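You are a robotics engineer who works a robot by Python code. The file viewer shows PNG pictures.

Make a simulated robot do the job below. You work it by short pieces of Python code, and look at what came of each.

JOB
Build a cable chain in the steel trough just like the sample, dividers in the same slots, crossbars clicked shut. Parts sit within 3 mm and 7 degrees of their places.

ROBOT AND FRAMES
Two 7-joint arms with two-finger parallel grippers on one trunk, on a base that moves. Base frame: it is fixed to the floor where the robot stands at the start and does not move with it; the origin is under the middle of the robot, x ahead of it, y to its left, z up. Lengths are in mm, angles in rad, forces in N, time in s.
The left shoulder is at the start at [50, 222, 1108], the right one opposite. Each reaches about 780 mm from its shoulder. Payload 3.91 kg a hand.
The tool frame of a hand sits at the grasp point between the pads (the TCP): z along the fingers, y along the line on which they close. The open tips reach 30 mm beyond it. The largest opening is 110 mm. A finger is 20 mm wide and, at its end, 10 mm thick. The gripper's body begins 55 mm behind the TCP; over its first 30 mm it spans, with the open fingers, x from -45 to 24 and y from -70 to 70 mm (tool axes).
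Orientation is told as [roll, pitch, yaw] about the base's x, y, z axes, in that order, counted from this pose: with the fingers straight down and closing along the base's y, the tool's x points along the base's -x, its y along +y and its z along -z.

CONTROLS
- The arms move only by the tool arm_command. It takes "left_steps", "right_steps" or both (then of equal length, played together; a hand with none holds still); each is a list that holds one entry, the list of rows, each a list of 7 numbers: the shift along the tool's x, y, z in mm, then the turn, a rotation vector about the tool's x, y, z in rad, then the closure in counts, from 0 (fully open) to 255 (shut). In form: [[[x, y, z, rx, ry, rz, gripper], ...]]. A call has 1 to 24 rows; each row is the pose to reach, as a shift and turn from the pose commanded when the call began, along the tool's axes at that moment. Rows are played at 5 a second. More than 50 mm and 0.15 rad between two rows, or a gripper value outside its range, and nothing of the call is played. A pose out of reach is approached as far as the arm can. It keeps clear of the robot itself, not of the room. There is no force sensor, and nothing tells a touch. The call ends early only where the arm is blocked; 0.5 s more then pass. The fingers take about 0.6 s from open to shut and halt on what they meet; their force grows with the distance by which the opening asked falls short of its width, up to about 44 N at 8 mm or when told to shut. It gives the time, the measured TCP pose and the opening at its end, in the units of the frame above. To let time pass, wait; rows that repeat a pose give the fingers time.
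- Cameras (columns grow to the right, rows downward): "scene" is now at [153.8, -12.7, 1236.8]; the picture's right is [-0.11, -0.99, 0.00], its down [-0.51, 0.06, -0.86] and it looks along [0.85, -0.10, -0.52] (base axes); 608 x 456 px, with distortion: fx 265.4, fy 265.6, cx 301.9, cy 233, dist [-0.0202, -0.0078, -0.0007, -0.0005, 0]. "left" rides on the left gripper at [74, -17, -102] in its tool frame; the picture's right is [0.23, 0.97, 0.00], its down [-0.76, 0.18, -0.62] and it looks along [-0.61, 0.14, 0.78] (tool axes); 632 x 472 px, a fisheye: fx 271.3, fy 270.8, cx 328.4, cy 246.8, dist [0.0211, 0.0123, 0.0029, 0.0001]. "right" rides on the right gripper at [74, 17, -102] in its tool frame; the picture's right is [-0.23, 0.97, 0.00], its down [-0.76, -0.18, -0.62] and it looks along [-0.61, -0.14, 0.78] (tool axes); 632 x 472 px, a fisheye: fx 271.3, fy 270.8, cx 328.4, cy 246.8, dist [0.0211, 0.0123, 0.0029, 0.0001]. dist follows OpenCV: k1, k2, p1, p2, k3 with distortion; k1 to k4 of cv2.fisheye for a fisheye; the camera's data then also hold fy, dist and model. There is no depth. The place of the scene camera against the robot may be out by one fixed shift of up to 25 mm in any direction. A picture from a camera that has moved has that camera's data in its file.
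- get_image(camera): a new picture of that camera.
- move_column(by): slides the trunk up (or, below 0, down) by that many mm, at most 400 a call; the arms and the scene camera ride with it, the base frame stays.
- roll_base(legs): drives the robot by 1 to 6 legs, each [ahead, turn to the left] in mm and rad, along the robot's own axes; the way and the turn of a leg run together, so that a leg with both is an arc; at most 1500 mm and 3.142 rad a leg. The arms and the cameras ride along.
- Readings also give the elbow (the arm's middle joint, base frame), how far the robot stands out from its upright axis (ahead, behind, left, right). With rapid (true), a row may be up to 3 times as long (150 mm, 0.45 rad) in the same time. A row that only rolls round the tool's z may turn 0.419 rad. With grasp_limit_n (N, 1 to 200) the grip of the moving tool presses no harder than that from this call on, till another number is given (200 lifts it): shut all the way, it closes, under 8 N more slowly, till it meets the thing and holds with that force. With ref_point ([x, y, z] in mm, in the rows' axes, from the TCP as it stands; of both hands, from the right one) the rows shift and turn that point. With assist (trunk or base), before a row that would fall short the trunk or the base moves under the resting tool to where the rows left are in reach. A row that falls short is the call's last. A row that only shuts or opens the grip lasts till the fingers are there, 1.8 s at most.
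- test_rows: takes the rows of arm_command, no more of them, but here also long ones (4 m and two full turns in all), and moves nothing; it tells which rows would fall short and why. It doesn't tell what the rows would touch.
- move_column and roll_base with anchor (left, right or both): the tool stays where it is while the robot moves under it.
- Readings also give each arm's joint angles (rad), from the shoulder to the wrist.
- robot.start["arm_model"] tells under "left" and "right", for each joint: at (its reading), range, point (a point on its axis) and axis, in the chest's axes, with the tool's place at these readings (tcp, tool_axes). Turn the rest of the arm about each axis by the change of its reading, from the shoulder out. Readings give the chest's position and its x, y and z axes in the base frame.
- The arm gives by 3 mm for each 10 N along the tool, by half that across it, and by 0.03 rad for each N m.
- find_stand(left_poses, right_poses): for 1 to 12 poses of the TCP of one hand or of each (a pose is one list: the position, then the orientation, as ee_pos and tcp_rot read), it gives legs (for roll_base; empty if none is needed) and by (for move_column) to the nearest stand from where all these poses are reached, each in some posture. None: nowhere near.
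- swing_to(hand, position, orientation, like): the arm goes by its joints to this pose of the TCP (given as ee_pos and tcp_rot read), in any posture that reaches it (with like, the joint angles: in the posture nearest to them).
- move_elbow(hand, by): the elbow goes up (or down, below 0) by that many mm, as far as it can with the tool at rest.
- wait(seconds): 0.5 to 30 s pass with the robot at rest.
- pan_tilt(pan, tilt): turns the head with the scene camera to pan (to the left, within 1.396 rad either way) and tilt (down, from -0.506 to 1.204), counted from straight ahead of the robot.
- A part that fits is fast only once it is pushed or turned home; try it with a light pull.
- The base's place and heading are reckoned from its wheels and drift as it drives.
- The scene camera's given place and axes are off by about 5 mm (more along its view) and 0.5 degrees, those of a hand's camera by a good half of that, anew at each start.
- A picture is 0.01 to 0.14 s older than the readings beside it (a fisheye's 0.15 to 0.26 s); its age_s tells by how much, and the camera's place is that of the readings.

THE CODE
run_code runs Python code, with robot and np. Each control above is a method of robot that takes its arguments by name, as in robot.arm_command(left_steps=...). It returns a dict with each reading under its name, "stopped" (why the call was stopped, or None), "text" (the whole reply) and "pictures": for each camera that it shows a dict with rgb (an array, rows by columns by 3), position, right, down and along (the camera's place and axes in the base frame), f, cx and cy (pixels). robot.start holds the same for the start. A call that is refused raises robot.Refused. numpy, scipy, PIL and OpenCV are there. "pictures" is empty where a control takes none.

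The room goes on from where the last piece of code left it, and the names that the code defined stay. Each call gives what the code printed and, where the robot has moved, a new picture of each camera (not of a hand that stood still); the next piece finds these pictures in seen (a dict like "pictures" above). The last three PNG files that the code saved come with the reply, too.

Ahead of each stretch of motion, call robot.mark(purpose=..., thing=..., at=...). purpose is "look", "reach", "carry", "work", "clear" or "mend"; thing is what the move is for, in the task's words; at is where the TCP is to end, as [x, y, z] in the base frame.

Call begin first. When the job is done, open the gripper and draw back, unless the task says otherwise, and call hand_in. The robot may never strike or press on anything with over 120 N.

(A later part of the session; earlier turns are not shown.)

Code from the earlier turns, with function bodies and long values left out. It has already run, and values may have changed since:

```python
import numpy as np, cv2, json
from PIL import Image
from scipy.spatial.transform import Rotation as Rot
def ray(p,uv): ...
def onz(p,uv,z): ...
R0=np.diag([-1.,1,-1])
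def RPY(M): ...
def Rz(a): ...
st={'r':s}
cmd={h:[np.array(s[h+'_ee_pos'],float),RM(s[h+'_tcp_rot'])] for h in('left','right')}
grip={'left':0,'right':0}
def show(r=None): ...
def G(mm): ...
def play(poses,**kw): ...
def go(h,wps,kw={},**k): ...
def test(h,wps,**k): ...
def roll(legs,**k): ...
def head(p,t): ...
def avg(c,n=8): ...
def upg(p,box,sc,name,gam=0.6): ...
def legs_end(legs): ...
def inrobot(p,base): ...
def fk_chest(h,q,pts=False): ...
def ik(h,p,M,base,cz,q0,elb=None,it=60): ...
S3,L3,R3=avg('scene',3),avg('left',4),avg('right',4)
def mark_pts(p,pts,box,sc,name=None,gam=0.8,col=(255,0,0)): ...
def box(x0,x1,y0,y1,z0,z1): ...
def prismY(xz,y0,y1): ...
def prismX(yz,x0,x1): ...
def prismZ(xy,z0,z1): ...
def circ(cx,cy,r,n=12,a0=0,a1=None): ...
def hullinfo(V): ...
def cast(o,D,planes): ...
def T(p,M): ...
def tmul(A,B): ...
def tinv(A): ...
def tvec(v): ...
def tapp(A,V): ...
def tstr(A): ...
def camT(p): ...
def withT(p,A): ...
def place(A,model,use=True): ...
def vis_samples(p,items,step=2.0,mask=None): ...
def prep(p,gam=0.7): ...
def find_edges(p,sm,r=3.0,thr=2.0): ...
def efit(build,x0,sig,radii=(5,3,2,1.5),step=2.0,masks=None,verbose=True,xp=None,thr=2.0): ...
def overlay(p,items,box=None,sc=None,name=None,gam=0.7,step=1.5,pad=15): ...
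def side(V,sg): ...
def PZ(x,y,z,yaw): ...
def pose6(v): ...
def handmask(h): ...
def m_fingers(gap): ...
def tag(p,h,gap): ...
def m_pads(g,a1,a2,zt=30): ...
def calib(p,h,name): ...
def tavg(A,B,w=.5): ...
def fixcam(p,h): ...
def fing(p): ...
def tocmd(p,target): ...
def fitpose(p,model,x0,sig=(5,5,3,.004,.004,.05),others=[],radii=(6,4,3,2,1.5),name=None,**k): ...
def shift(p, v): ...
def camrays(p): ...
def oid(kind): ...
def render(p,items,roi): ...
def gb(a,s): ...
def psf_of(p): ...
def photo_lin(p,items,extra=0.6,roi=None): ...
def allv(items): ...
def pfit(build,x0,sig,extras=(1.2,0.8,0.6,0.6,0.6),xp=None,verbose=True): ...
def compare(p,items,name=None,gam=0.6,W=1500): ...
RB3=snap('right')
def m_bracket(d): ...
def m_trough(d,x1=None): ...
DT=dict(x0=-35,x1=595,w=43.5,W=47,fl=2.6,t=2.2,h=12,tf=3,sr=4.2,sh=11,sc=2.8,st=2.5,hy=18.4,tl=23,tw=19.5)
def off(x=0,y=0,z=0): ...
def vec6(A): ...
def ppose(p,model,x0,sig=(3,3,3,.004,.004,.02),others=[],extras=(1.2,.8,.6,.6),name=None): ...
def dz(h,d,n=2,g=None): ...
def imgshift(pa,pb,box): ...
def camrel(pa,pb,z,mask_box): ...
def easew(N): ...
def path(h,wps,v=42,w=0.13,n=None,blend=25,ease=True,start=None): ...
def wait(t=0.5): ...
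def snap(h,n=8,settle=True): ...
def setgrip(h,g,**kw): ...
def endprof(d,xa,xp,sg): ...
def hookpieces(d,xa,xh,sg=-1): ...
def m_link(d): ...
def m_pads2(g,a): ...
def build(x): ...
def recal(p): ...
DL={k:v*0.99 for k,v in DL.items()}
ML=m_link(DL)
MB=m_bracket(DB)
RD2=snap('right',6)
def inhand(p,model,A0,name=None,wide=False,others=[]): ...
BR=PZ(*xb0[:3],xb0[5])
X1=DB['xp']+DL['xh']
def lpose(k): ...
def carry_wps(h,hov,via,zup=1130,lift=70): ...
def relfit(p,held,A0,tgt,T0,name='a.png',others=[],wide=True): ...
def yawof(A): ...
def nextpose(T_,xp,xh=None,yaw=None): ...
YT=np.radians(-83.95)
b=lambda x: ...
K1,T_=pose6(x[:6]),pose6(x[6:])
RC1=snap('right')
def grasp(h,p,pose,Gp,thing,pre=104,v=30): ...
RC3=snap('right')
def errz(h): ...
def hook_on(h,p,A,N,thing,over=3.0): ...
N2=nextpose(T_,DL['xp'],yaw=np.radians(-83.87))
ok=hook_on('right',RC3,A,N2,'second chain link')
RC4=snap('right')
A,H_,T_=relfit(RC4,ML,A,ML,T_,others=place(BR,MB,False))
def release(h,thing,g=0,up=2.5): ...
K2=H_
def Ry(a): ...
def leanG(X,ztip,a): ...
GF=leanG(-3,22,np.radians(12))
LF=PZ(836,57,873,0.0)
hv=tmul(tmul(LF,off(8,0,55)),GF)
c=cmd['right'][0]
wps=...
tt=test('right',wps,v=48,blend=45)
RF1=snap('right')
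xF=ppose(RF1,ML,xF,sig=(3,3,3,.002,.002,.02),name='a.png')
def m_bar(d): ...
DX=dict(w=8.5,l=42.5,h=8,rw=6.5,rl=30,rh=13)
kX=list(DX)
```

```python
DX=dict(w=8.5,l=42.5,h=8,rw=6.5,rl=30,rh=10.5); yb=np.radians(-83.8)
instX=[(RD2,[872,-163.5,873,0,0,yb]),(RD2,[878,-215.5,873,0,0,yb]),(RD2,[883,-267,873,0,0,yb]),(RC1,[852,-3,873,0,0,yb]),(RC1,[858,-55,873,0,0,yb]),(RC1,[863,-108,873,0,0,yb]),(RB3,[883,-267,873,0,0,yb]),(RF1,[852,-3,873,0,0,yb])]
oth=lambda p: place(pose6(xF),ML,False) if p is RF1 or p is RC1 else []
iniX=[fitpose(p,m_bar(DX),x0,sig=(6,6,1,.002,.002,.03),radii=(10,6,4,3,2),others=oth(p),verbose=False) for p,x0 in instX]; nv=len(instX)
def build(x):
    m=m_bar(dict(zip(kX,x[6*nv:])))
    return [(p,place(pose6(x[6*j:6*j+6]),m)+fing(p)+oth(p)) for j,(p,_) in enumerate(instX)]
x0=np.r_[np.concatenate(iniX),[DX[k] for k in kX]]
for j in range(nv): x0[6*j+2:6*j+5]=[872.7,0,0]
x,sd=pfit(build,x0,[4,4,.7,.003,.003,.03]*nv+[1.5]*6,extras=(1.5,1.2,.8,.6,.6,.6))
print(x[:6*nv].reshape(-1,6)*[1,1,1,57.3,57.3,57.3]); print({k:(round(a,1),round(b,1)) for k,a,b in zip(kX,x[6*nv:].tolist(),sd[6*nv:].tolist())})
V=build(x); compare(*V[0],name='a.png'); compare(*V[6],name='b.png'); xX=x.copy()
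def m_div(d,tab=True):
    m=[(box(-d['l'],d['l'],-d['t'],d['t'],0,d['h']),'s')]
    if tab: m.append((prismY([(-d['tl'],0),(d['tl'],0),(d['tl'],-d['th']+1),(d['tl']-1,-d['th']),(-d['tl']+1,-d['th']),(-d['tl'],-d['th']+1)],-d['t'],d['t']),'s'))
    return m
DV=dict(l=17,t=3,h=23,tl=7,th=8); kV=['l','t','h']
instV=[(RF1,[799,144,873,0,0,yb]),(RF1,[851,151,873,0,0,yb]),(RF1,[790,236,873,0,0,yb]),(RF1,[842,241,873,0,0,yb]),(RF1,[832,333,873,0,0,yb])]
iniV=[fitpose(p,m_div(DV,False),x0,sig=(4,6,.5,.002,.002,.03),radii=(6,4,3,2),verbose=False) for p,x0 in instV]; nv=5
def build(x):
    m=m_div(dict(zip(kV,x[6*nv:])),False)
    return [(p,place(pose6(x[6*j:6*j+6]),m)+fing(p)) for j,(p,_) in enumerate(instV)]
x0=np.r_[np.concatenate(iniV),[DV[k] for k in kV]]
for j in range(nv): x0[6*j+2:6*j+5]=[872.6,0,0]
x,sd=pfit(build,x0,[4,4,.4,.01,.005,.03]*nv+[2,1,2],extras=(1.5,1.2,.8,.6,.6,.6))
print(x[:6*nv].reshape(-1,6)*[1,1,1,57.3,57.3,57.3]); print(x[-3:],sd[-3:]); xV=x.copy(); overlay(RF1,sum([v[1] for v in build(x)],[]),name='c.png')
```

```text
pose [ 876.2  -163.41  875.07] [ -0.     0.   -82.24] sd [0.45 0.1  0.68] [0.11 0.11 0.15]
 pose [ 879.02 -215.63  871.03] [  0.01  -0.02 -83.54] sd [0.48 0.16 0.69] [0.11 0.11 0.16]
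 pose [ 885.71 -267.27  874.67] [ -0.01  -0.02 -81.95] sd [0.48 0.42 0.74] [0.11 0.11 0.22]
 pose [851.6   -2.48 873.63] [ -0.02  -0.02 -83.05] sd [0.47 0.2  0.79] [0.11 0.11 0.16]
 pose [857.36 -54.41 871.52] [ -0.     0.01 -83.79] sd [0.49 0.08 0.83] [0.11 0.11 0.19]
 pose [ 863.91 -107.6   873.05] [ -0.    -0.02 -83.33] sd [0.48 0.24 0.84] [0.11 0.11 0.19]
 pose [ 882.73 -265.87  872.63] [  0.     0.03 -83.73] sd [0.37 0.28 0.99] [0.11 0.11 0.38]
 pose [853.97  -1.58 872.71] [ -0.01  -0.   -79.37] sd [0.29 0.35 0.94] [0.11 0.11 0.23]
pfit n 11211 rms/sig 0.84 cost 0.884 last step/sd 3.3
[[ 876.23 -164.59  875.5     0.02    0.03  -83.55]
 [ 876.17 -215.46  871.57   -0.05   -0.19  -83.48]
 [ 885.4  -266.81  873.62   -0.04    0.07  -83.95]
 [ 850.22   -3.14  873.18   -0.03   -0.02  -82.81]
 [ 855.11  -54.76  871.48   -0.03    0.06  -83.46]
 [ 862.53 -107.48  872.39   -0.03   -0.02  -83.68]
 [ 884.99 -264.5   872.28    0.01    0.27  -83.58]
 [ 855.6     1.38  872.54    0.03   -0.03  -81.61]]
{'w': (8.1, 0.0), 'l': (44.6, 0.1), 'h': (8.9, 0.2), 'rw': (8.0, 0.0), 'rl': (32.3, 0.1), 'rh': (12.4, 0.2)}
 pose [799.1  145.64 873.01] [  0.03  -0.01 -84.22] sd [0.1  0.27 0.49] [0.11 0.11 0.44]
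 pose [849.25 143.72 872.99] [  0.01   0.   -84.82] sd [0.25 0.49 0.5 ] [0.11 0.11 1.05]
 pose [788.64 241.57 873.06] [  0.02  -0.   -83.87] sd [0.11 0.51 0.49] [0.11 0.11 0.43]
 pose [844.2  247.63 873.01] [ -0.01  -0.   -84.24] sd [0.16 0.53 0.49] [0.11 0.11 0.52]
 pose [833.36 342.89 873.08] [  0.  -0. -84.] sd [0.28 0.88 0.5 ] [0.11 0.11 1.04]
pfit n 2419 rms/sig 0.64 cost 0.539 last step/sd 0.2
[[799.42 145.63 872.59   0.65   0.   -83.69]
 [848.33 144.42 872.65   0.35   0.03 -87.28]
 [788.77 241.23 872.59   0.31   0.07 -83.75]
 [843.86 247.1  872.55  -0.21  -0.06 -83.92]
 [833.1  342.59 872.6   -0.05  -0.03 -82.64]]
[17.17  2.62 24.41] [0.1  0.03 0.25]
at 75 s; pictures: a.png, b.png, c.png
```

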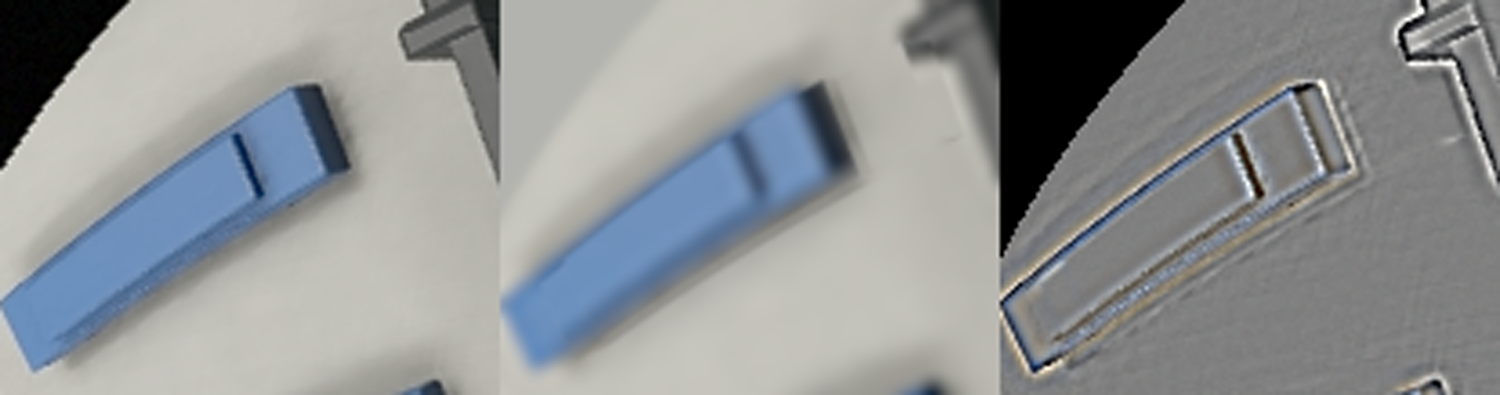

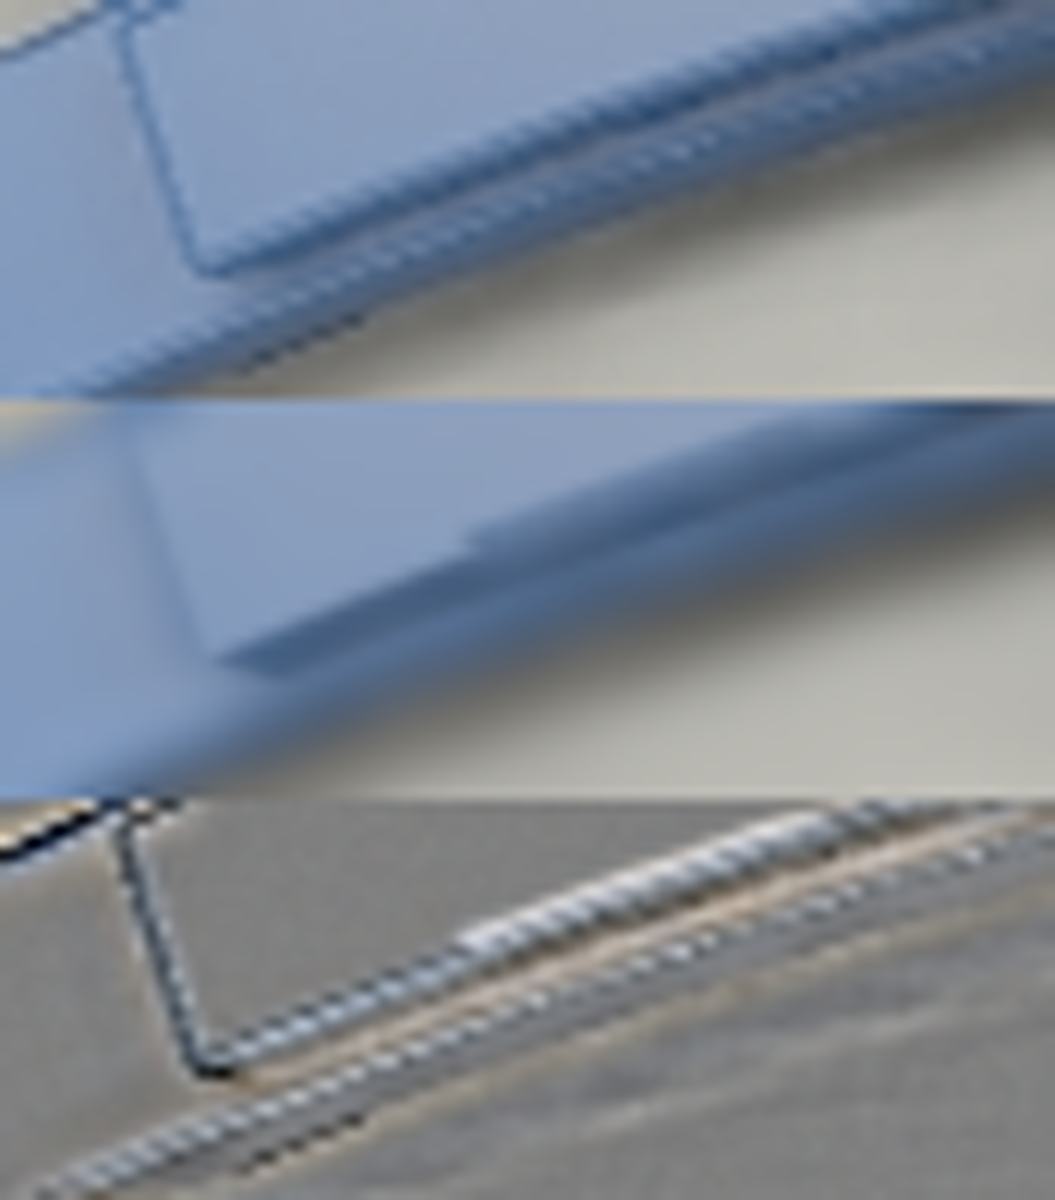

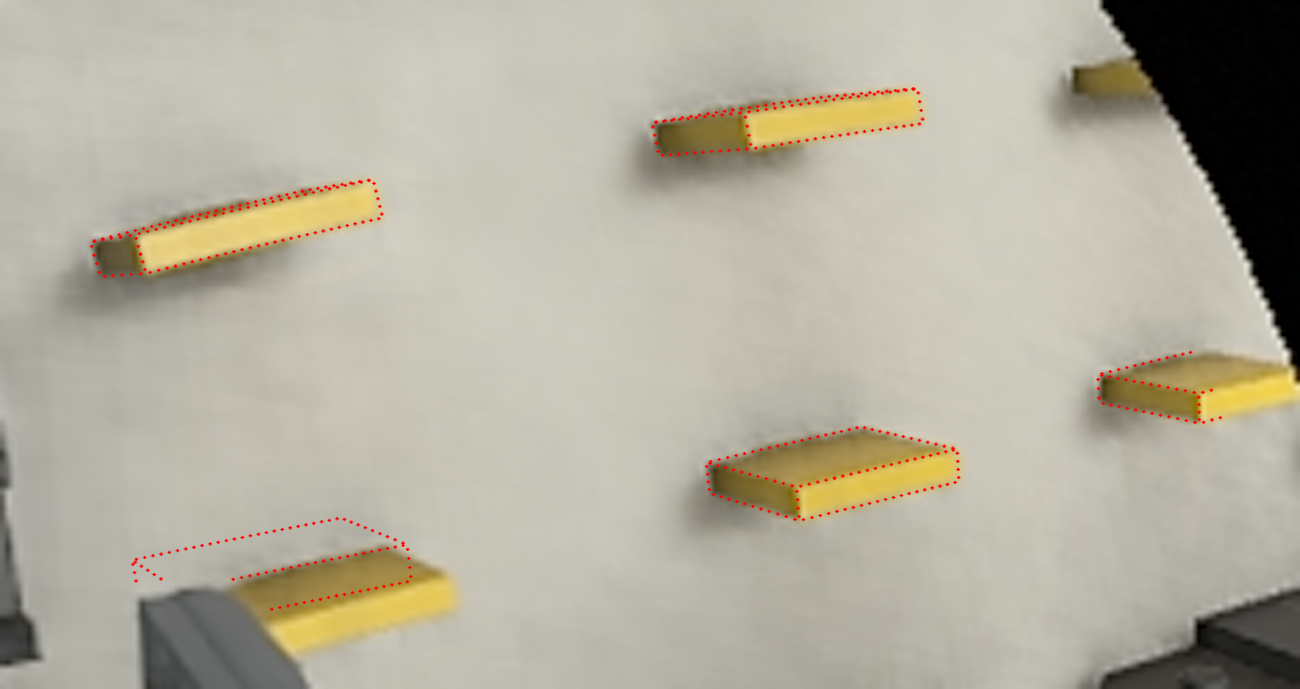

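```python
grasp('right',RF1,PZ(*xF[:3],xF[5]),GF,'third chain link',pre=99)
RF2=snap('right',6); INH=inhand(RF2,ML,tinv(GF),None,True); print(tstr(tinv(GF)))
assert np.abs(INH[0]-tinv(GF)[0]).max()<3
N3=nextpose(K2,DL['xp'],yaw=YT); N3=(N3[0]-[0,0,.5],N3[1])
hov=tocmd(RC3,tmul(tmul(N3,off(0,0,48)),tinv(INH))); print(hov[0],RPY(hov[1]))
c=cmd['right'][0]; Mh=lambda f: Rz(-1.47*f)@cmd['right'][1]
wps=[(c+[3,0,90],None,None),([825,60,1130],Mh(.25),None),([560,70,1130],hov[1],None),(hov[0]+[6,3,70],None,None),(hov[0],None,None)]
tt=test('right',wps,v=48,blend=45); print(tt); assert 'every' in tt
robot.mark(purpose='carry',thing='third chain link',at=list(hov[0]-[0,0,48]))
go('right',wps,v=48,blend=45); show()
RF3=snap('right')
A,H_,T_=relfit(RF3,ML,INH,ML,K2,others=place(K1,ML,False)); N3=nextpose(T_,DL['xp']); print('offset',tstr(tmul(tinv(N3),H_)))
```

```text
gap 83.7
snap right cam-cmd [-2.16 -0.93  1.26] meas-cmd [-2.73 -1.97 -0.1 ] rot [ 0.06 -0.12  0.08] gap 83.7
n 946 med|e| 0.57 inl 0.52
 pose [834.44  61.4  873.82] [-0.15 -1.98  0.56] sd [0.05 0.05 0.11] [0.1  0.18 0.05]
pfit n 7400 rms/sig 0.53 cost 0.536 last step/sd 1.7
 ppose [834.55  61.43 873.49] [-0.02 -0.19  0.46] sd [0.02 0.02 0.05] [0.05 0.06 0.02]
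 in hand [-10.04  -0.2   49.07] rpy(deg) [ 179.81   12.14 -179.65]
[-7.51  0.   50.9 ] rpy(deg) [180.  12. 180.]
[494.29  40.24 961.63] [ 0.    0.21 -1.46]
every row is in reach
t 82.5 stopped None base [230.0, -230.6, 1.281] chest [228.0, -233.3, 1234.1]
  left [193.7, 321.2, 1203.6] [-0.002, 0.0, 1.279] gap 110.0 q [2.033, 0.553, -1.805, 1.262, -1.204, 1.705, -2.452] elb [-32.1, 147.9, 1348.8] err [1.2 0.2 0.1]
  right [493.7, 40.2, 962.4] [0.001, 0.211, -1.455] gap 83.7 q [1.18, 1.009, -1.503, 2.332, -2.073, 1.4, 0.934] elb [735.6, -164.4, 1169.0] err [-0.59 -0.04  0.77]
snap right cam-cmd [-0.14  0.57  2.35] meas-cmd [-0.49  0.06  0.57] rot [-0.04  0.12  0.07] gap 83.7
 pose [488.   111.29 864.26] [  0.01  -0.04 -83.85] sd [0.06 0.06 0.14] [0.11 0.11 0.05]
pfit n 12490 rms/sig 0.65 cost 0.737 last step/sd 0.2
 in hand [-10.03  -0.22  49.1 ] rpy(deg) [ 179.67   12.33 -179.67]
 target  [488.   111.33 864.3 ] rpy(deg) [ -0.03  -0.06 -83.84] sd [0.03 0.03 0.07]
 held in target [70.62 -1.81 48.6 ] rpy(deg) [-0.27 -0.21  0.05]
offset [-0.41 -1.8  48.64] rpy(deg) [-0.3  -0.27  0.05]
at 83 s; pictures: scene, right, a.png
```

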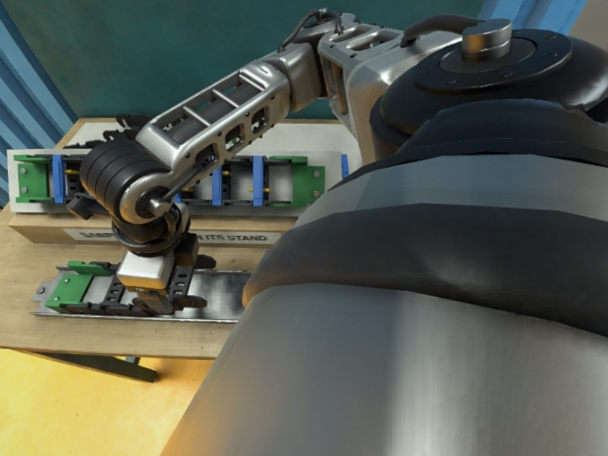

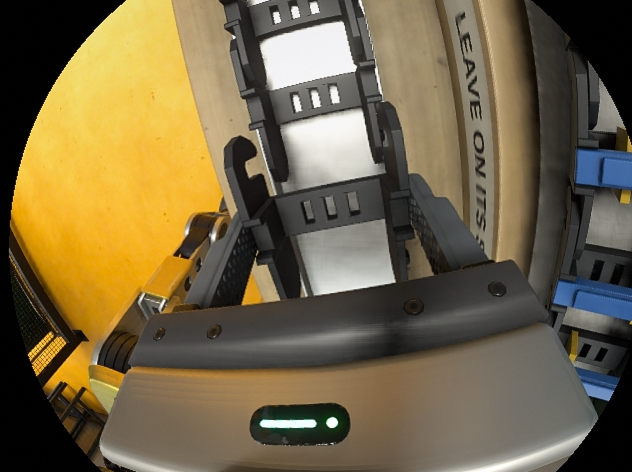

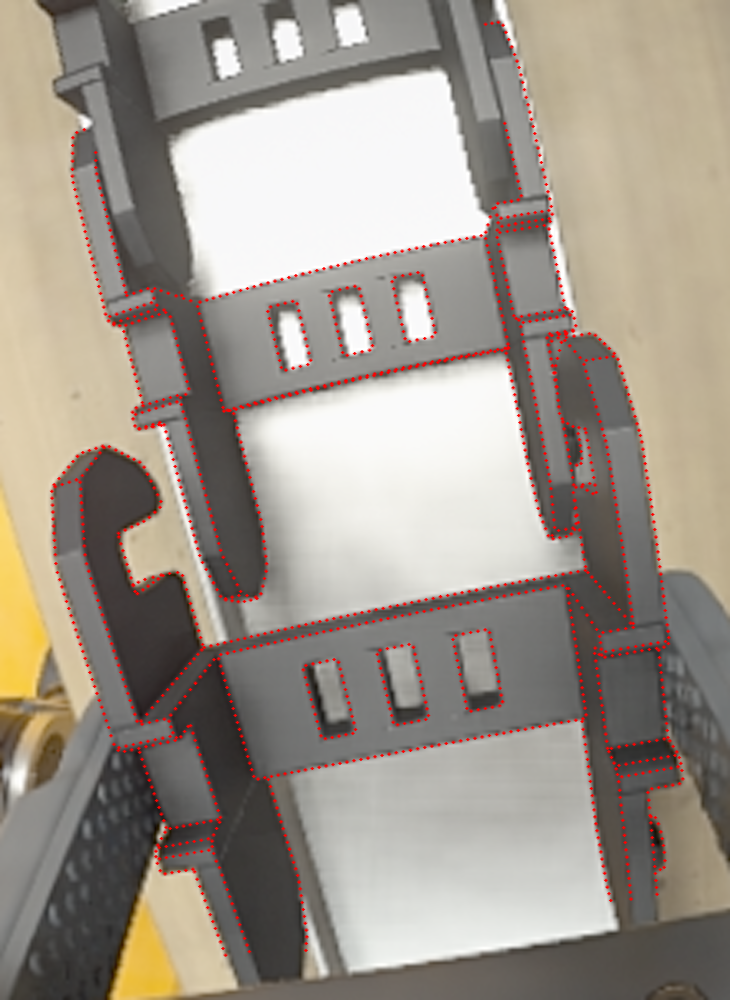

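```python
N3=nextpose(T_,DL['xp']-0.2,yaw=np.radians(-83.88))
ok=hook_on('right',RF3,A,N3,'third chain link'); print(ok)
RF4=snap('right'); A,H_,T_=relfit(RF4,ML,A,ML,T_,others=place(K1,ML,False)); print('offset',tstr(tmul(tinv(nextpose(T_,DL['xp'])),H_)))
```

```text
stage 1 lag -1.3
stage 2 lag 4.2
True
snap right cam-cmd [ 0.96 -0.57  5.33] meas-cmd [-0.64 -1.05  5.61] rot [-0.36  0.16 -0.07] gap 83.7
 pose [488.69 110.02 865.  ] [ -0.03   0.22 -84.  ] sd [0.04 0.04 0.08] [0.08 0.08 0.04]
pfit n 13135 rms/sig 0.63 cost 0.712 last step/sd 0.2
 in hand [-9.99 -0.19 49.03] rpy(deg) [ 179.73   12.29 -179.67]
 target  [488.73 109.89 865.13] rpy(deg) [ -0.01   0.03 -83.96] sd [0.02 0.02 0.04]
 held in target [70.69 -0.12  0.34] rpy(deg) [-0.01 -0.31 -0.05]
offset [-0.32 -0.12  0.32] rpy(deg) [-0.02 -0.28 -0.05]
at 86 s; pictures: scene, right, a.png
```

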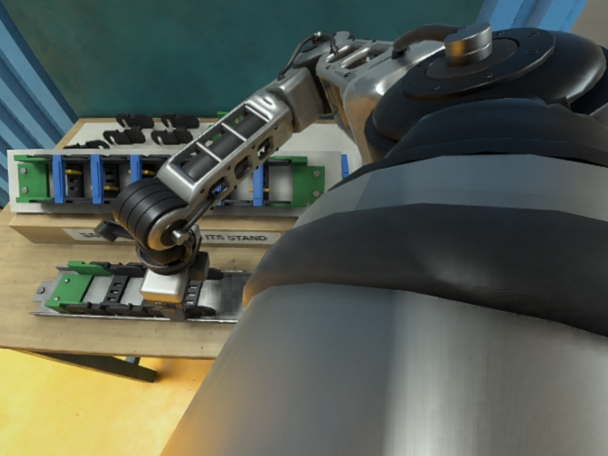

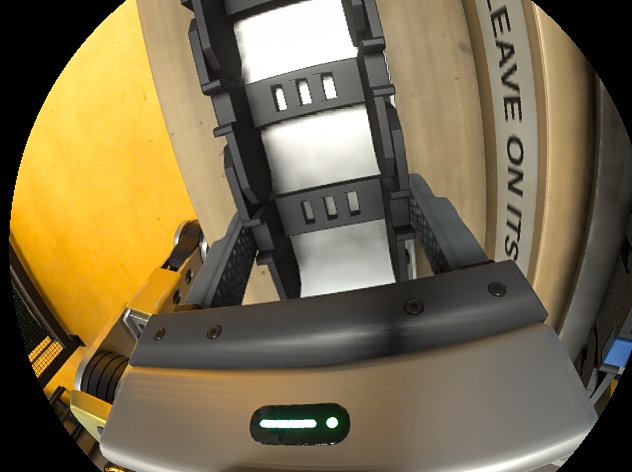

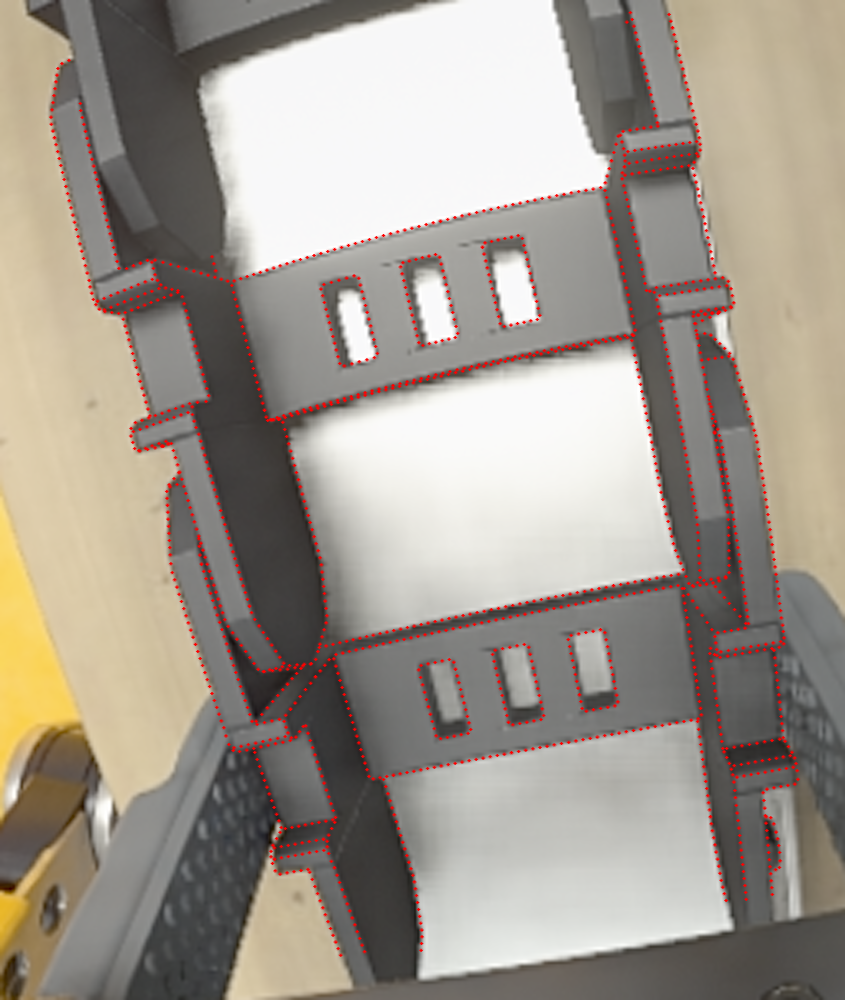

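```python
K3=H_
release('right','third chain link',up=3.5)
c=cmd['right'][0]
wps=[(c+[0,0,70],None,0),(c+[-12,25,170],[0,0,-1.3],0)]
tt=test('right',wps,v=48); print(tt); assert 'every' in tt
go('right',wps,v=48); show()
TRO=PZ(469.7,280.3,864.8,np.radians(-83.93))
def inT(P): return tapp(tinv(TRO),P)
print('cyl base',inT(onz(L3,[(535,252),(610,232)],0)),'cyl top ray',ray(L3,[(610,372)]),L3['position'])
xB=fitpose(RF1,ML,[943,245,872.6,0,0,yb],sig=(8,8,.5,.002,.002,.05),radii=(8,5,3,2),name='a.png')
xA=fitpose(RF1,ML,[928,380,872.6,0,0,yb],sig=(8,8,.5,.002,.002,.05),radii=(8,5,3,2))
print(inT(xB[:3]),inT(xA[:3]),inT(xV[:30].reshape(-1,6)[:,:3]))
print('base',inT([229,-232,0]))
```

```text
every row is in reach
t 88.0 stopped None base [230.0, -230.6, 1.281] chest [227.9, -233.3, 1234.1]
  left [193.6, 321.2, 1203.6] [-0.002, 0.0, 1.279] gap 110.0 q [2.033, 0.553, -1.805, 1.262, -1.204, 1.705, -2.452] elb [-32.1, 147.9, 1348.8] err [1.1 0.2 0.1]
  right [483.3, 64.5, 1084.8] [-0.004, 0.0, -1.303] gap 109.7 q [1.492, 0.815, -1.335, 2.131, -1.52, 1.749, 0.752] elb [714.1, -101.6, 1220.5] err [-0.54 -0.45  1.31]
cyl base [[-1337.33 -1658.39  -864.8 ]
 [-1271.69 -2549.14  -864.8 ]] cyl top ray [[-0.77  0.62 -0.14]] [ 187.2  244.9 1303.8]
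n 424 med|e| 0.20 inl 0.88
 pose [937.68 247.76 872.27] [ -0.01   0.06 -83.65] sd [0.2 0.3 0.3] [0.09 0.1  0.09]
n 286 med|e| 0.15 inl 0.93
 pose [923.14 378.62 872.58] [ -0.02  -0.01 -83.72] sd [0.25 0.47 0.33] [0.1  0.11 0.17]
[ 81.84 461.91   7.47] [-49.82 461.29   7.78] [[168.78 313.63   7.79]
 [175.15 362.14   7.85]
 [ 72.59 313.15   7.79]
 [ 72.58 368.55   7.75]
 [-23.51 367.95   7.8 ]]
base [ 483.98 -293.52 -864.8 ]
at 88 s; pictures: scene, right, a.png
```

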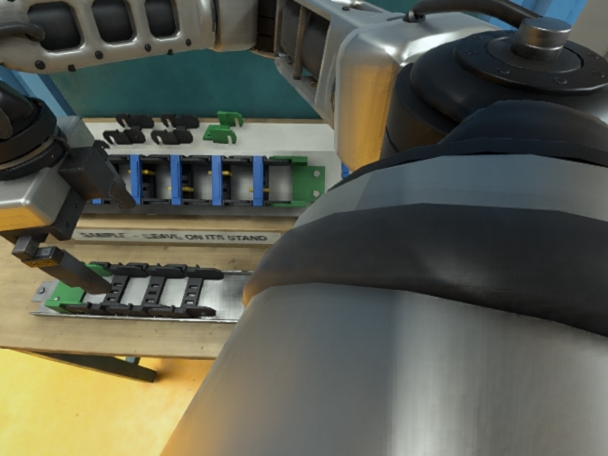

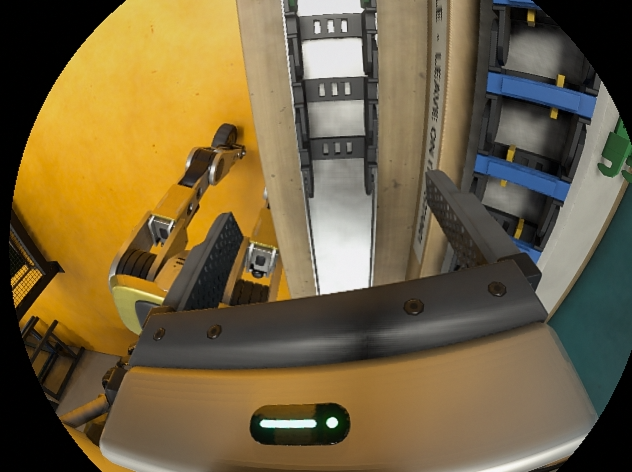

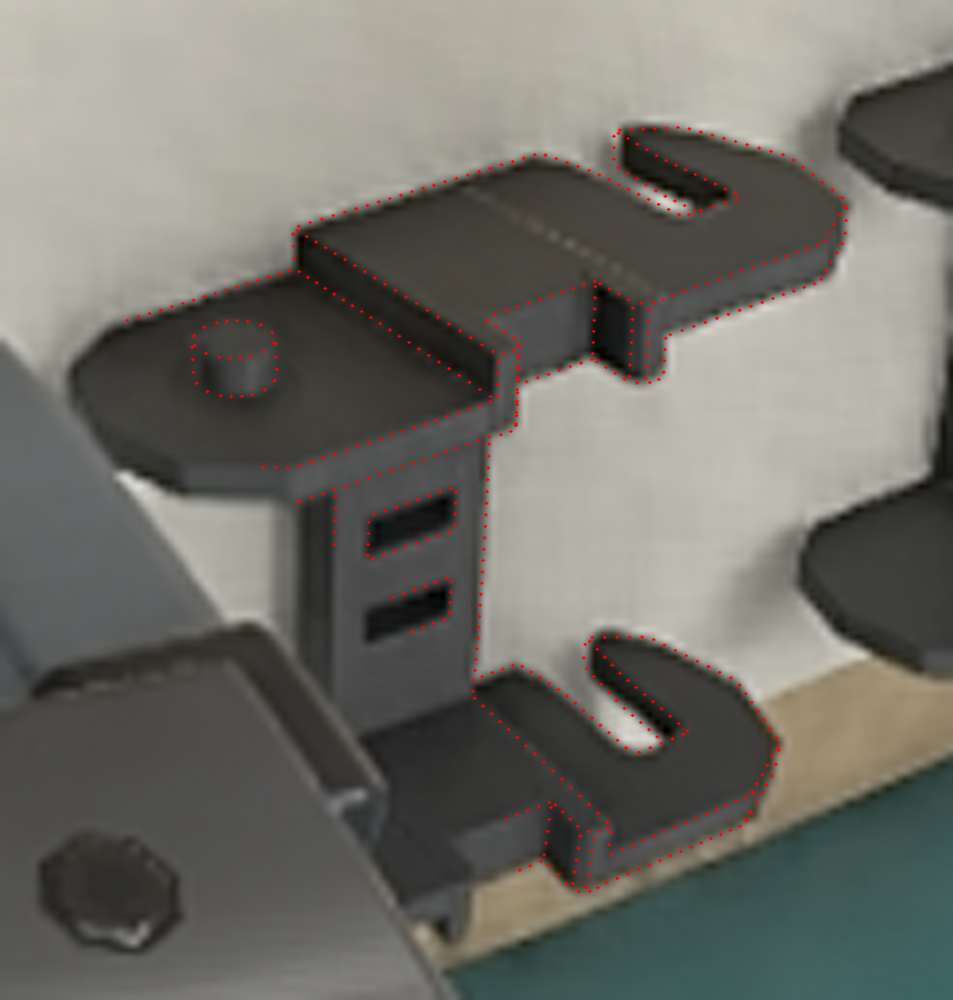

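```python
RZ=snap('right',6)
robot.mark(purpose='reach',thing='fourth chain link',at=list(tapp(TRO,[64,462,60])))
roll([[0,0.40],[374,0],[0,-2.77]]); show()
head(0.85,0.9); wait()
S4=avg('scene',3); L4=snap('left',settle=False); R4=snap('right',settle=False)
```

```text
snap right cam-cmd [-0.62 -0.98  2.95] meas-cmd [-0.44 -0.55  1.31] rot [-0.02  0.18 -0.23] gap 109.7
t 98.5 stopped None base [184.2, 131.3, -1.158] chest [184.1, 130.0, 1234.0]
  left [571.8, -269.4, 1202.6] [0.002, 0.001, -1.16] gap 110.0 q [2.032, 0.552, -1.803, 1.258, -1.206, 1.707, -2.454] elb [632.5, 10.8, 1347.5] err [0. 0. 0.]
  right [184.0, -261.8, 1084.9] [-0.002, 0.003, 2.541] gap 109.7 q [1.492, 0.817, -1.333, 2.133, -1.52, 1.749, 0.752] elb [-94.3, -283.8, 1224.1] err [0. 0. 0.]
snap left cam-cmd [ 0.29  0.84 -0.31] meas-cmd [ 0.5  0.3 -0.2] rot [-0.11  0.1   0.09] gap 110.0
snap right cam-cmd [1.3  1.24 0.38] meas-cmd [0.4 0.1 0. ] rot [0.06 0.09 0.12] gap 109.7
at 101 s; pictures: scene, right, left
```

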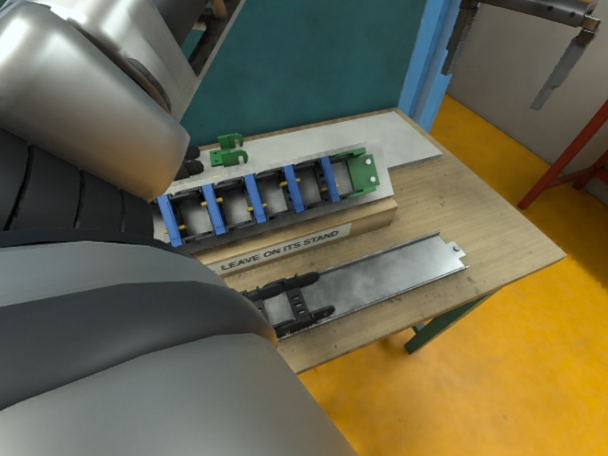

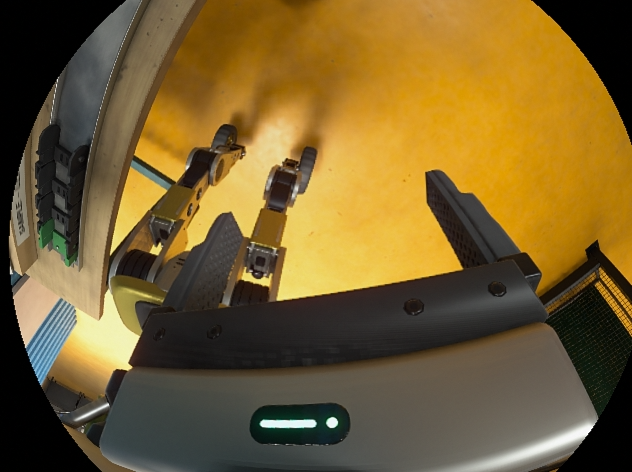

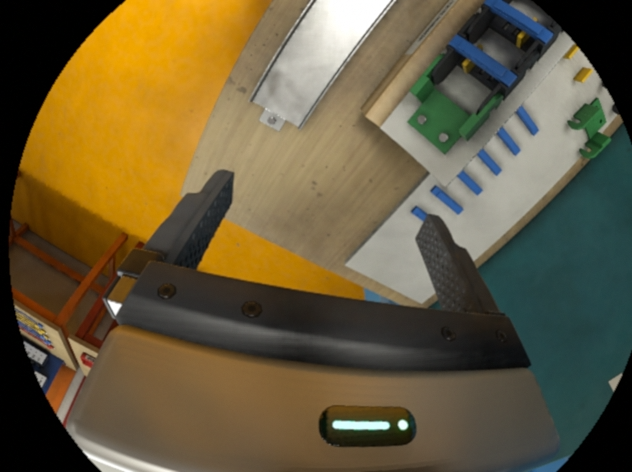

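```python
print('bars',inT(np.array([[850.5,-3,872],[856,-55,872],[862.5,-107.5,872],[873,-163,872],[878,-215,872],[884,-266,872]])))
print('bolt R in L4',onz(L4,[(272,119)],868),'bars',onz(L4,[(528,120),(509,141),(489,162),(470,182),(447,199)],882),'div',onz(L4,[(584,75)],885))
XK=[X1+70.6*i for i in range(6)]
def m_chain(n,Ks=None,tagc='K'):
    m=place((np.zeros(3),np.eye(3)),MB,'B')
    for i in range(n): m+=place(off(XK[i]),ML,tagc+str(i))
    return m
Image.fromarray(np.hstack([overlay(L4,place(TRO,m_trough(DT)),box=(220,0,420,150),sc=3.5,step=2),overlay(R4,place(TRO,m_chain(3)),box=(0,110,150,290),sc=3.5*150/180,step=2)])).save('a.png')
```

```text
bars [[321.98 348.71   7.2 ]
 [374.27 348.68   7.2 ]
 [427.16 349.59   7.2 ]
 [483.46 354.16   7.2 ]
 [535.7  353.64   7.2 ]
 [587.05 354.21   7.2 ]]
bolt R in L4 [ 505.82 -333.23  868.  ] bars [[ 836.58  -40.71  882.  ]
 [ 839.35  -94.9   882.  ]
 [ 841.27 -149.65  882.  ]
 [ 843.92 -201.55  882.  ]
 [ 835.85 -255.44  882.  ]] div [855.38 112.36 885.  ]
at 101 s; pictures: a.png
```

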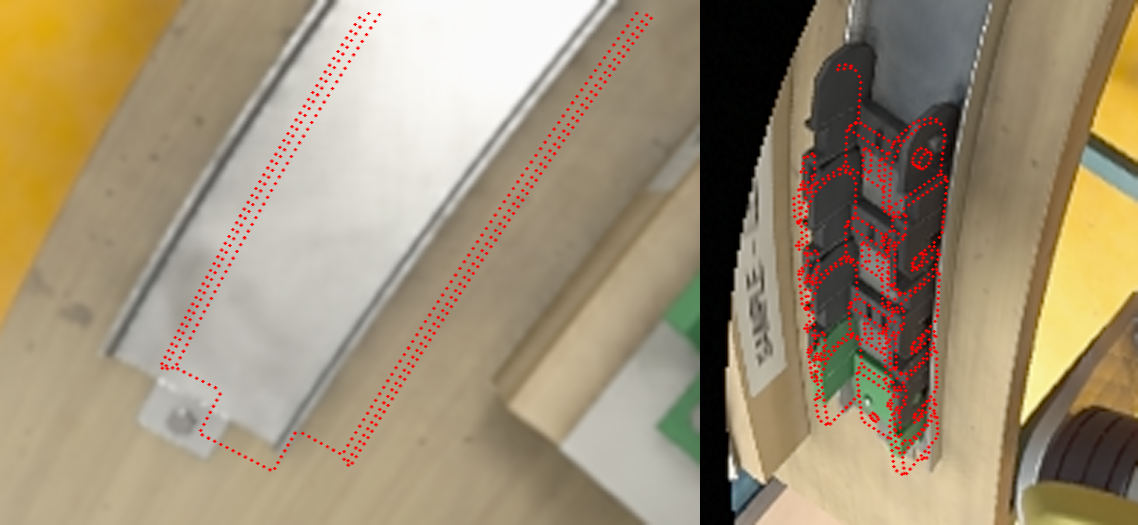

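```python
def build(x):
    d=dict(DT); d['x1']=x[6]; A=pose6(x[:6])
    return [(L4,place(A,m_trough(d))+fing(L4)),(R4,place(A,m_trough(d)+m_chain(3))+fing(R4))]
x,sd=efit(build,[477.3,272,864.8,0,0,np.radians(-87.3),593],[8,8,1,.002,.002,.02,4],radii=(8,6,4,3,2,2)); print(x,np.degrees(x[5]),sd)
V=build(x); Image.fromarray(np.hstack([overlay(*V[0],box=(220,0,420,150),sc=4.5,step=2),overlay(*V[1],box=(0,110,150,290),sc=4.5*150/180,step=2)])).save('a.png')
TRO=PZ(*x[:3],x[5]); DT['x1']=x[6]
print('bars',inT(onz(L4,[(528,120),(509,141),(489,162),(470,182)],882)),'base',inT([184,131,0]))
ch=np.array(st['r']['chest position']); shL=ch+np.array(st['r']['chest axes']).T@[50,222.2,0]; print('shoulder',inT(shL))
upg(L4,(545,40,632,175),7,'b.png',0.7); upg(S4,(195,120,265,180),12,'c.png',.7)
```

```text
n 1828 med|e| 0.39 inl 0.68
[475.13 261.78 864.43  -0.    -0.    -1.52 585.91] -86.94947214541445 [0.25 0.27 0.28 0.   0.   0.   0.41]
bars [[321.3  344.84  17.57]
 [375.56 344.72  17.57]
 [430.33 343.72  17.57]
 [482.31 343.61  17.57]] base [ 115.11 -297.68 -864.43]
shoulder [ 85.32 -71.78 369.57]
at 101 s; pictures: a.png, b.png, c.png
```

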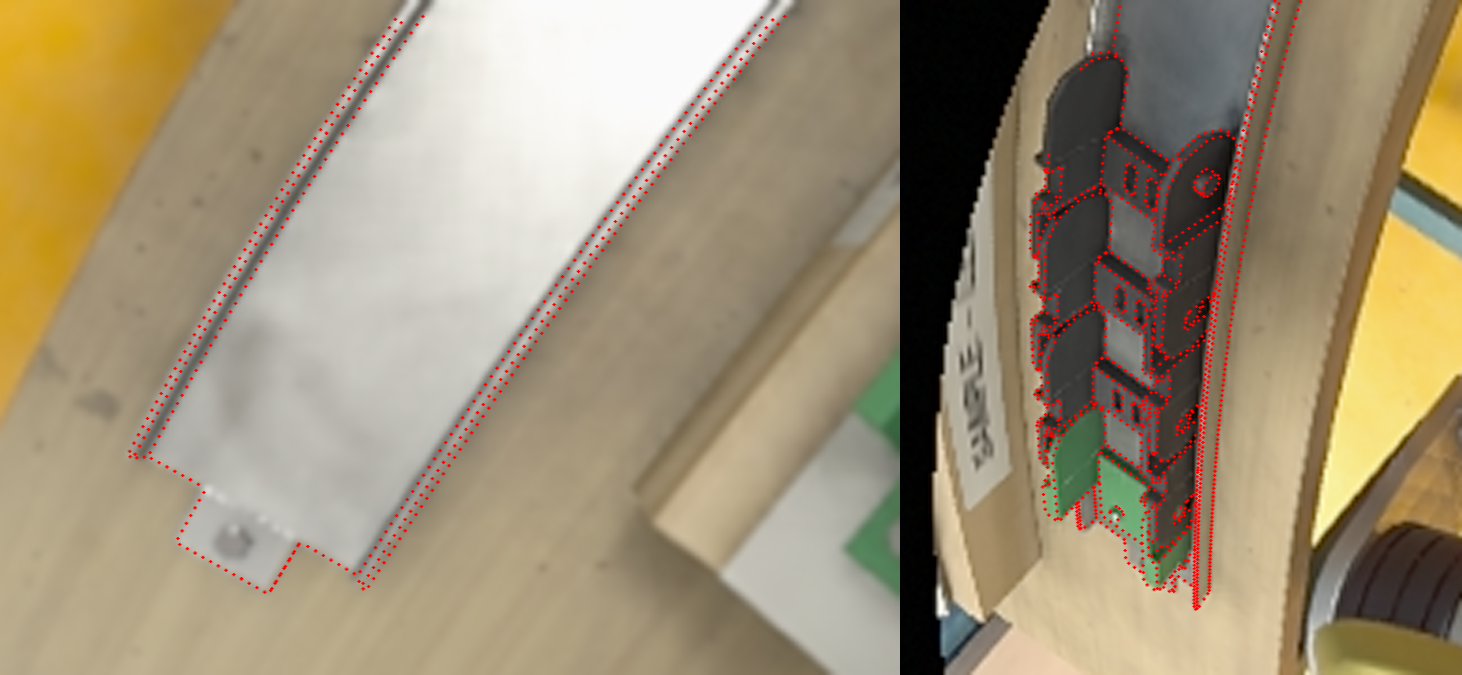

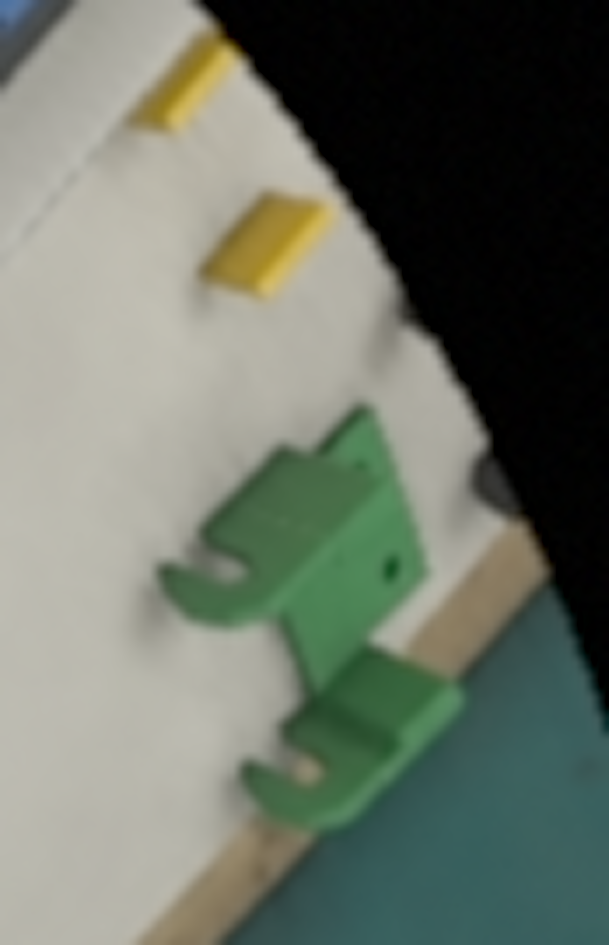

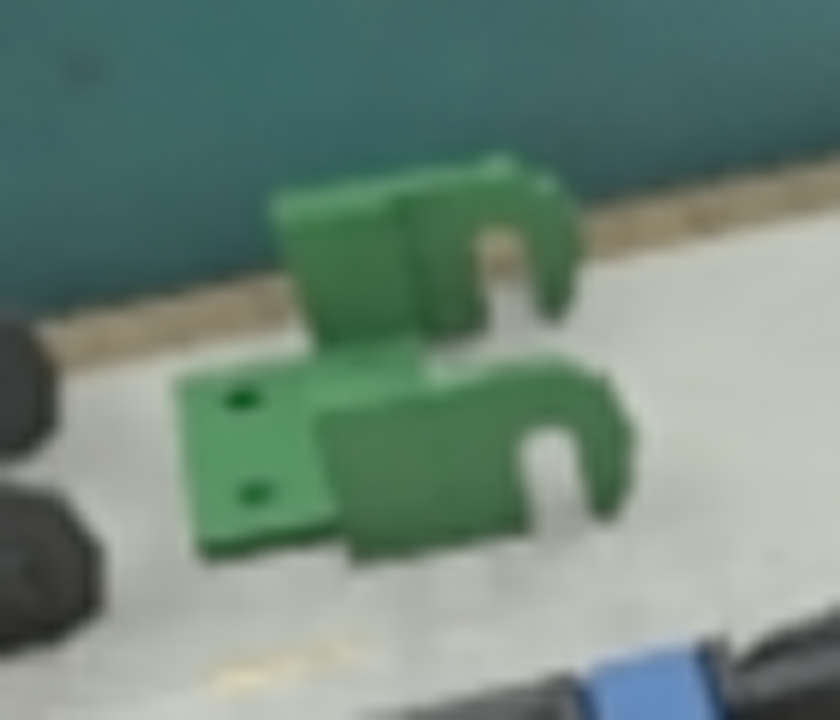

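```python
YT=yawof(TRO)
def W(X,Y,Z): return tapp(TRO,[X,Y,Z])
def TP(X,Y,Z=8,yaw=0): return tmul(TRO,PZ(X,Y,Z,yaw))
GLL=(np.array([-18.,0,51.]),Rz(np.pi)@R0)
LB=TP(82,462,8,np.radians(0.25)); hv=tmul(tmul(LB,off(0,0,55)),GLL); print(hv[0],RPY(hv[1]))
wps=[(W(370,230,275),[0,0,0.0],0),(W(130,420,205),[0,0,1.25],0),(hv[0],hv[1],0)]
tt=test('left',wps,v=48,w=0.142,blend=60); print(len(path('left',wps,v=48,w=0.142,blend=60)),tt); assert 'every' in tt
robot.mark(purpose='reach',thing='fourth chain link',at=list(hv[0]-[0,0,55]))
go('left',wps,v=48,w=0.142,blend=60); show()
LB1=snap('left',10); xB=fitpose(LB1,ML,vec6(LB),sig=(8,8,2,.002,.002,.05),radii=(12,8,5,3,2)); xB=ppose(LB1,ML,xB,sig=(3,3,3,.004,.004,.02),name='a.png'); print(inT(xB[:3]))
```

```text
[939.81 222.46 978.43] [0.   0.   1.63]
22 every row is in reach
t 106.2 stopped None base [184.2, 131.3, -1.158] chest [184.3, 130.1, 1233.8]
  left [939.8, 223.3, 978.0] [0.003, 0.002, 1.625] gap 110.0 q [2.183, 1.766, -2.227, 0.956, -1.627, 1.466, -1.124] elb [667.2, 311.9, 1202.9] err [-0.01  0.84 -0.43]
  right [184.3, -261.7, 1084.8] [-0.002, 0.001, 2.543] gap 109.7 q [1.492, 0.817, -1.333, 2.133, -1.52, 1.749, 0.752] elb [-94.3, -283.8, 1224.1] err [ 0.3  0.1 -0.1]
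snap left cam-cmd [ 1.41  0.62 -0.32] meas-cmd [-0.11  0.74 -0.43] rot [-0.16  0.16 -0.26] gap 110.0
n 897 med|e| 0.29 inl 0.77
 pose [939.07 200.3  872.67] [  0.1    0.04 -87.1 ] sd [0.05 0.06 0.13] [0.08 0.09 0.05]
pfit n 7747 rms/sig 0.44 cost 0.378 last step/sd 0.1
 ppose [939.24 200.3  872.92] [  0.35   0.2  -87.09] sd [0.03 0.04 0.07] [0.06 0.08 0.02]
[ 86.09 460.18   8.48]
at 107 s; pictures: scene, left, a.png
```

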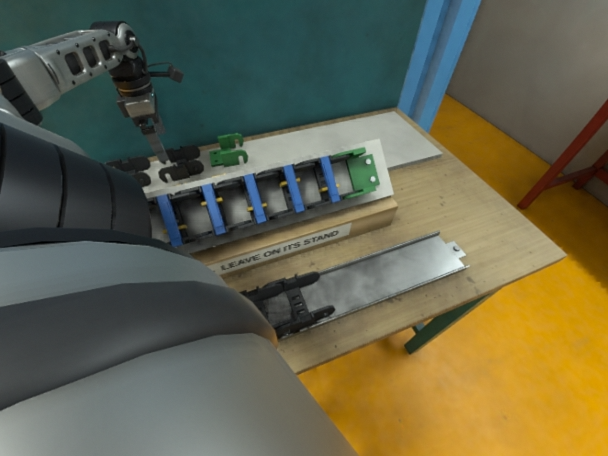

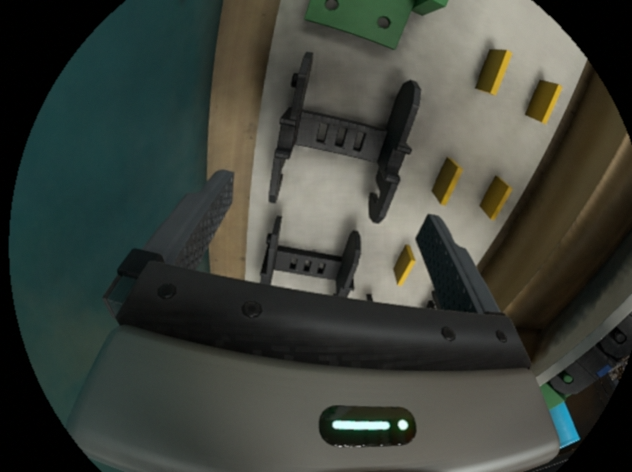

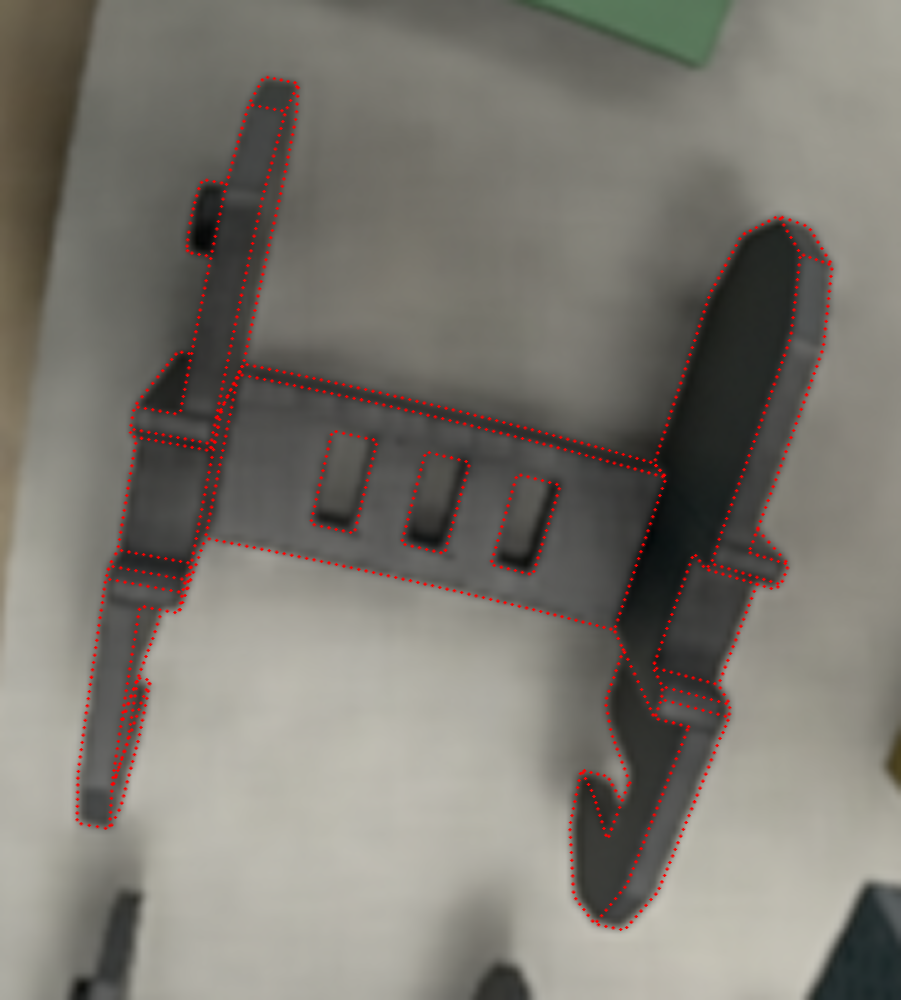

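```python
xA=fitpose(LB1,ML,vec6(TP(-46,460,8)),sig=(5,5,.5,.002,.002,.03),radii=(6,4,3,2)); print(inT(xA[:3]))
grasp('left',LB1,PZ(*xB[:3],xB[5]),GLL,'fourth chain link'); show()
LB2=snap('left',8); INH=inhand(LB2,ML,tinv(GLL),'a.png',True); print(tstr(tinv(GLL)))
hov=tmul(TP(XK[3],0,49),tinv(INH)); print(hov[0],RPY(hov[1])); c=cmd['left'][0]
wps=[(c+[0,0,70],None,None),(W(140,380,235),None,None),(W(260,220,268),hov[1],None),(W(365,60,255),None,None),(W(335,3,150),None,None),(hov[0],None,None)]
print(len(path('left',wps,v=48,blend=45)),test('left',wps,v=48,blend=45))
```

```text
n 434 med|e| 0.35 inl 0.74
 pose [932.12 331.96 872.21] [  0.02   0.   -86.94] sd [0.1  0.23 0.24] [0.1  0.1  0.15]
[-45.76 460.08   7.78]
gap 83.5
t 108.5 stopped None base [184.2, 131.3, -1.158] chest [184.3, 130.0, 1234.1]
  left [937.9, 218.6, 925.7] [0.001, -0.004, 1.625] gap 83.5 q [1.969, 1.658, -2.426, 0.904, -1.307, 1.196, -1.145] elb [676.7, 297.6, 1217.2] err [0.22 1.   1.41]
  right [184.4, -261.7, 1084.9] [-0.002, 0.003, 2.543] gap 109.7 q [1.492, 0.817, -1.335, 2.133, -1.52, 1.749, 0.752] elb [-94.3, -283.8, 1224.1] err [0.4 0.1 0. ]
snap left cam-cmd [-0.69  1.09 -0.62] meas-cmd [0.22 1.   1.41] rot [ 0.12  0.25 -0.1 ] gap 83.5
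n 1162 med|e| 0.37 inl 0.69
 pose [938.32 200.9  873.52] [  0.29   0.07 -87.12] sd [0.04 0.04 0.07] [0.08 0.09 0.03]
pfit n 10738 rms/sig 0.46 cost 0.386 last step/sd 0.0
 ppose [938.33 200.87 873.69] [  0.23   0.14 -87.11] sd [0.02 0.02 0.04] [0.04 0.05 0.02]
 in hand [18.05 -0.   50.91] rpy(deg) [-179.69    0.14    0.18]
[18. -0. 51.] rpy(deg) [180.   0.  -0.]
[491.01 -32.1  964.38] [ 0.01 -0.    1.63]
20 every row is in reach
at 109 s; pictures: scene, left, a.png
```

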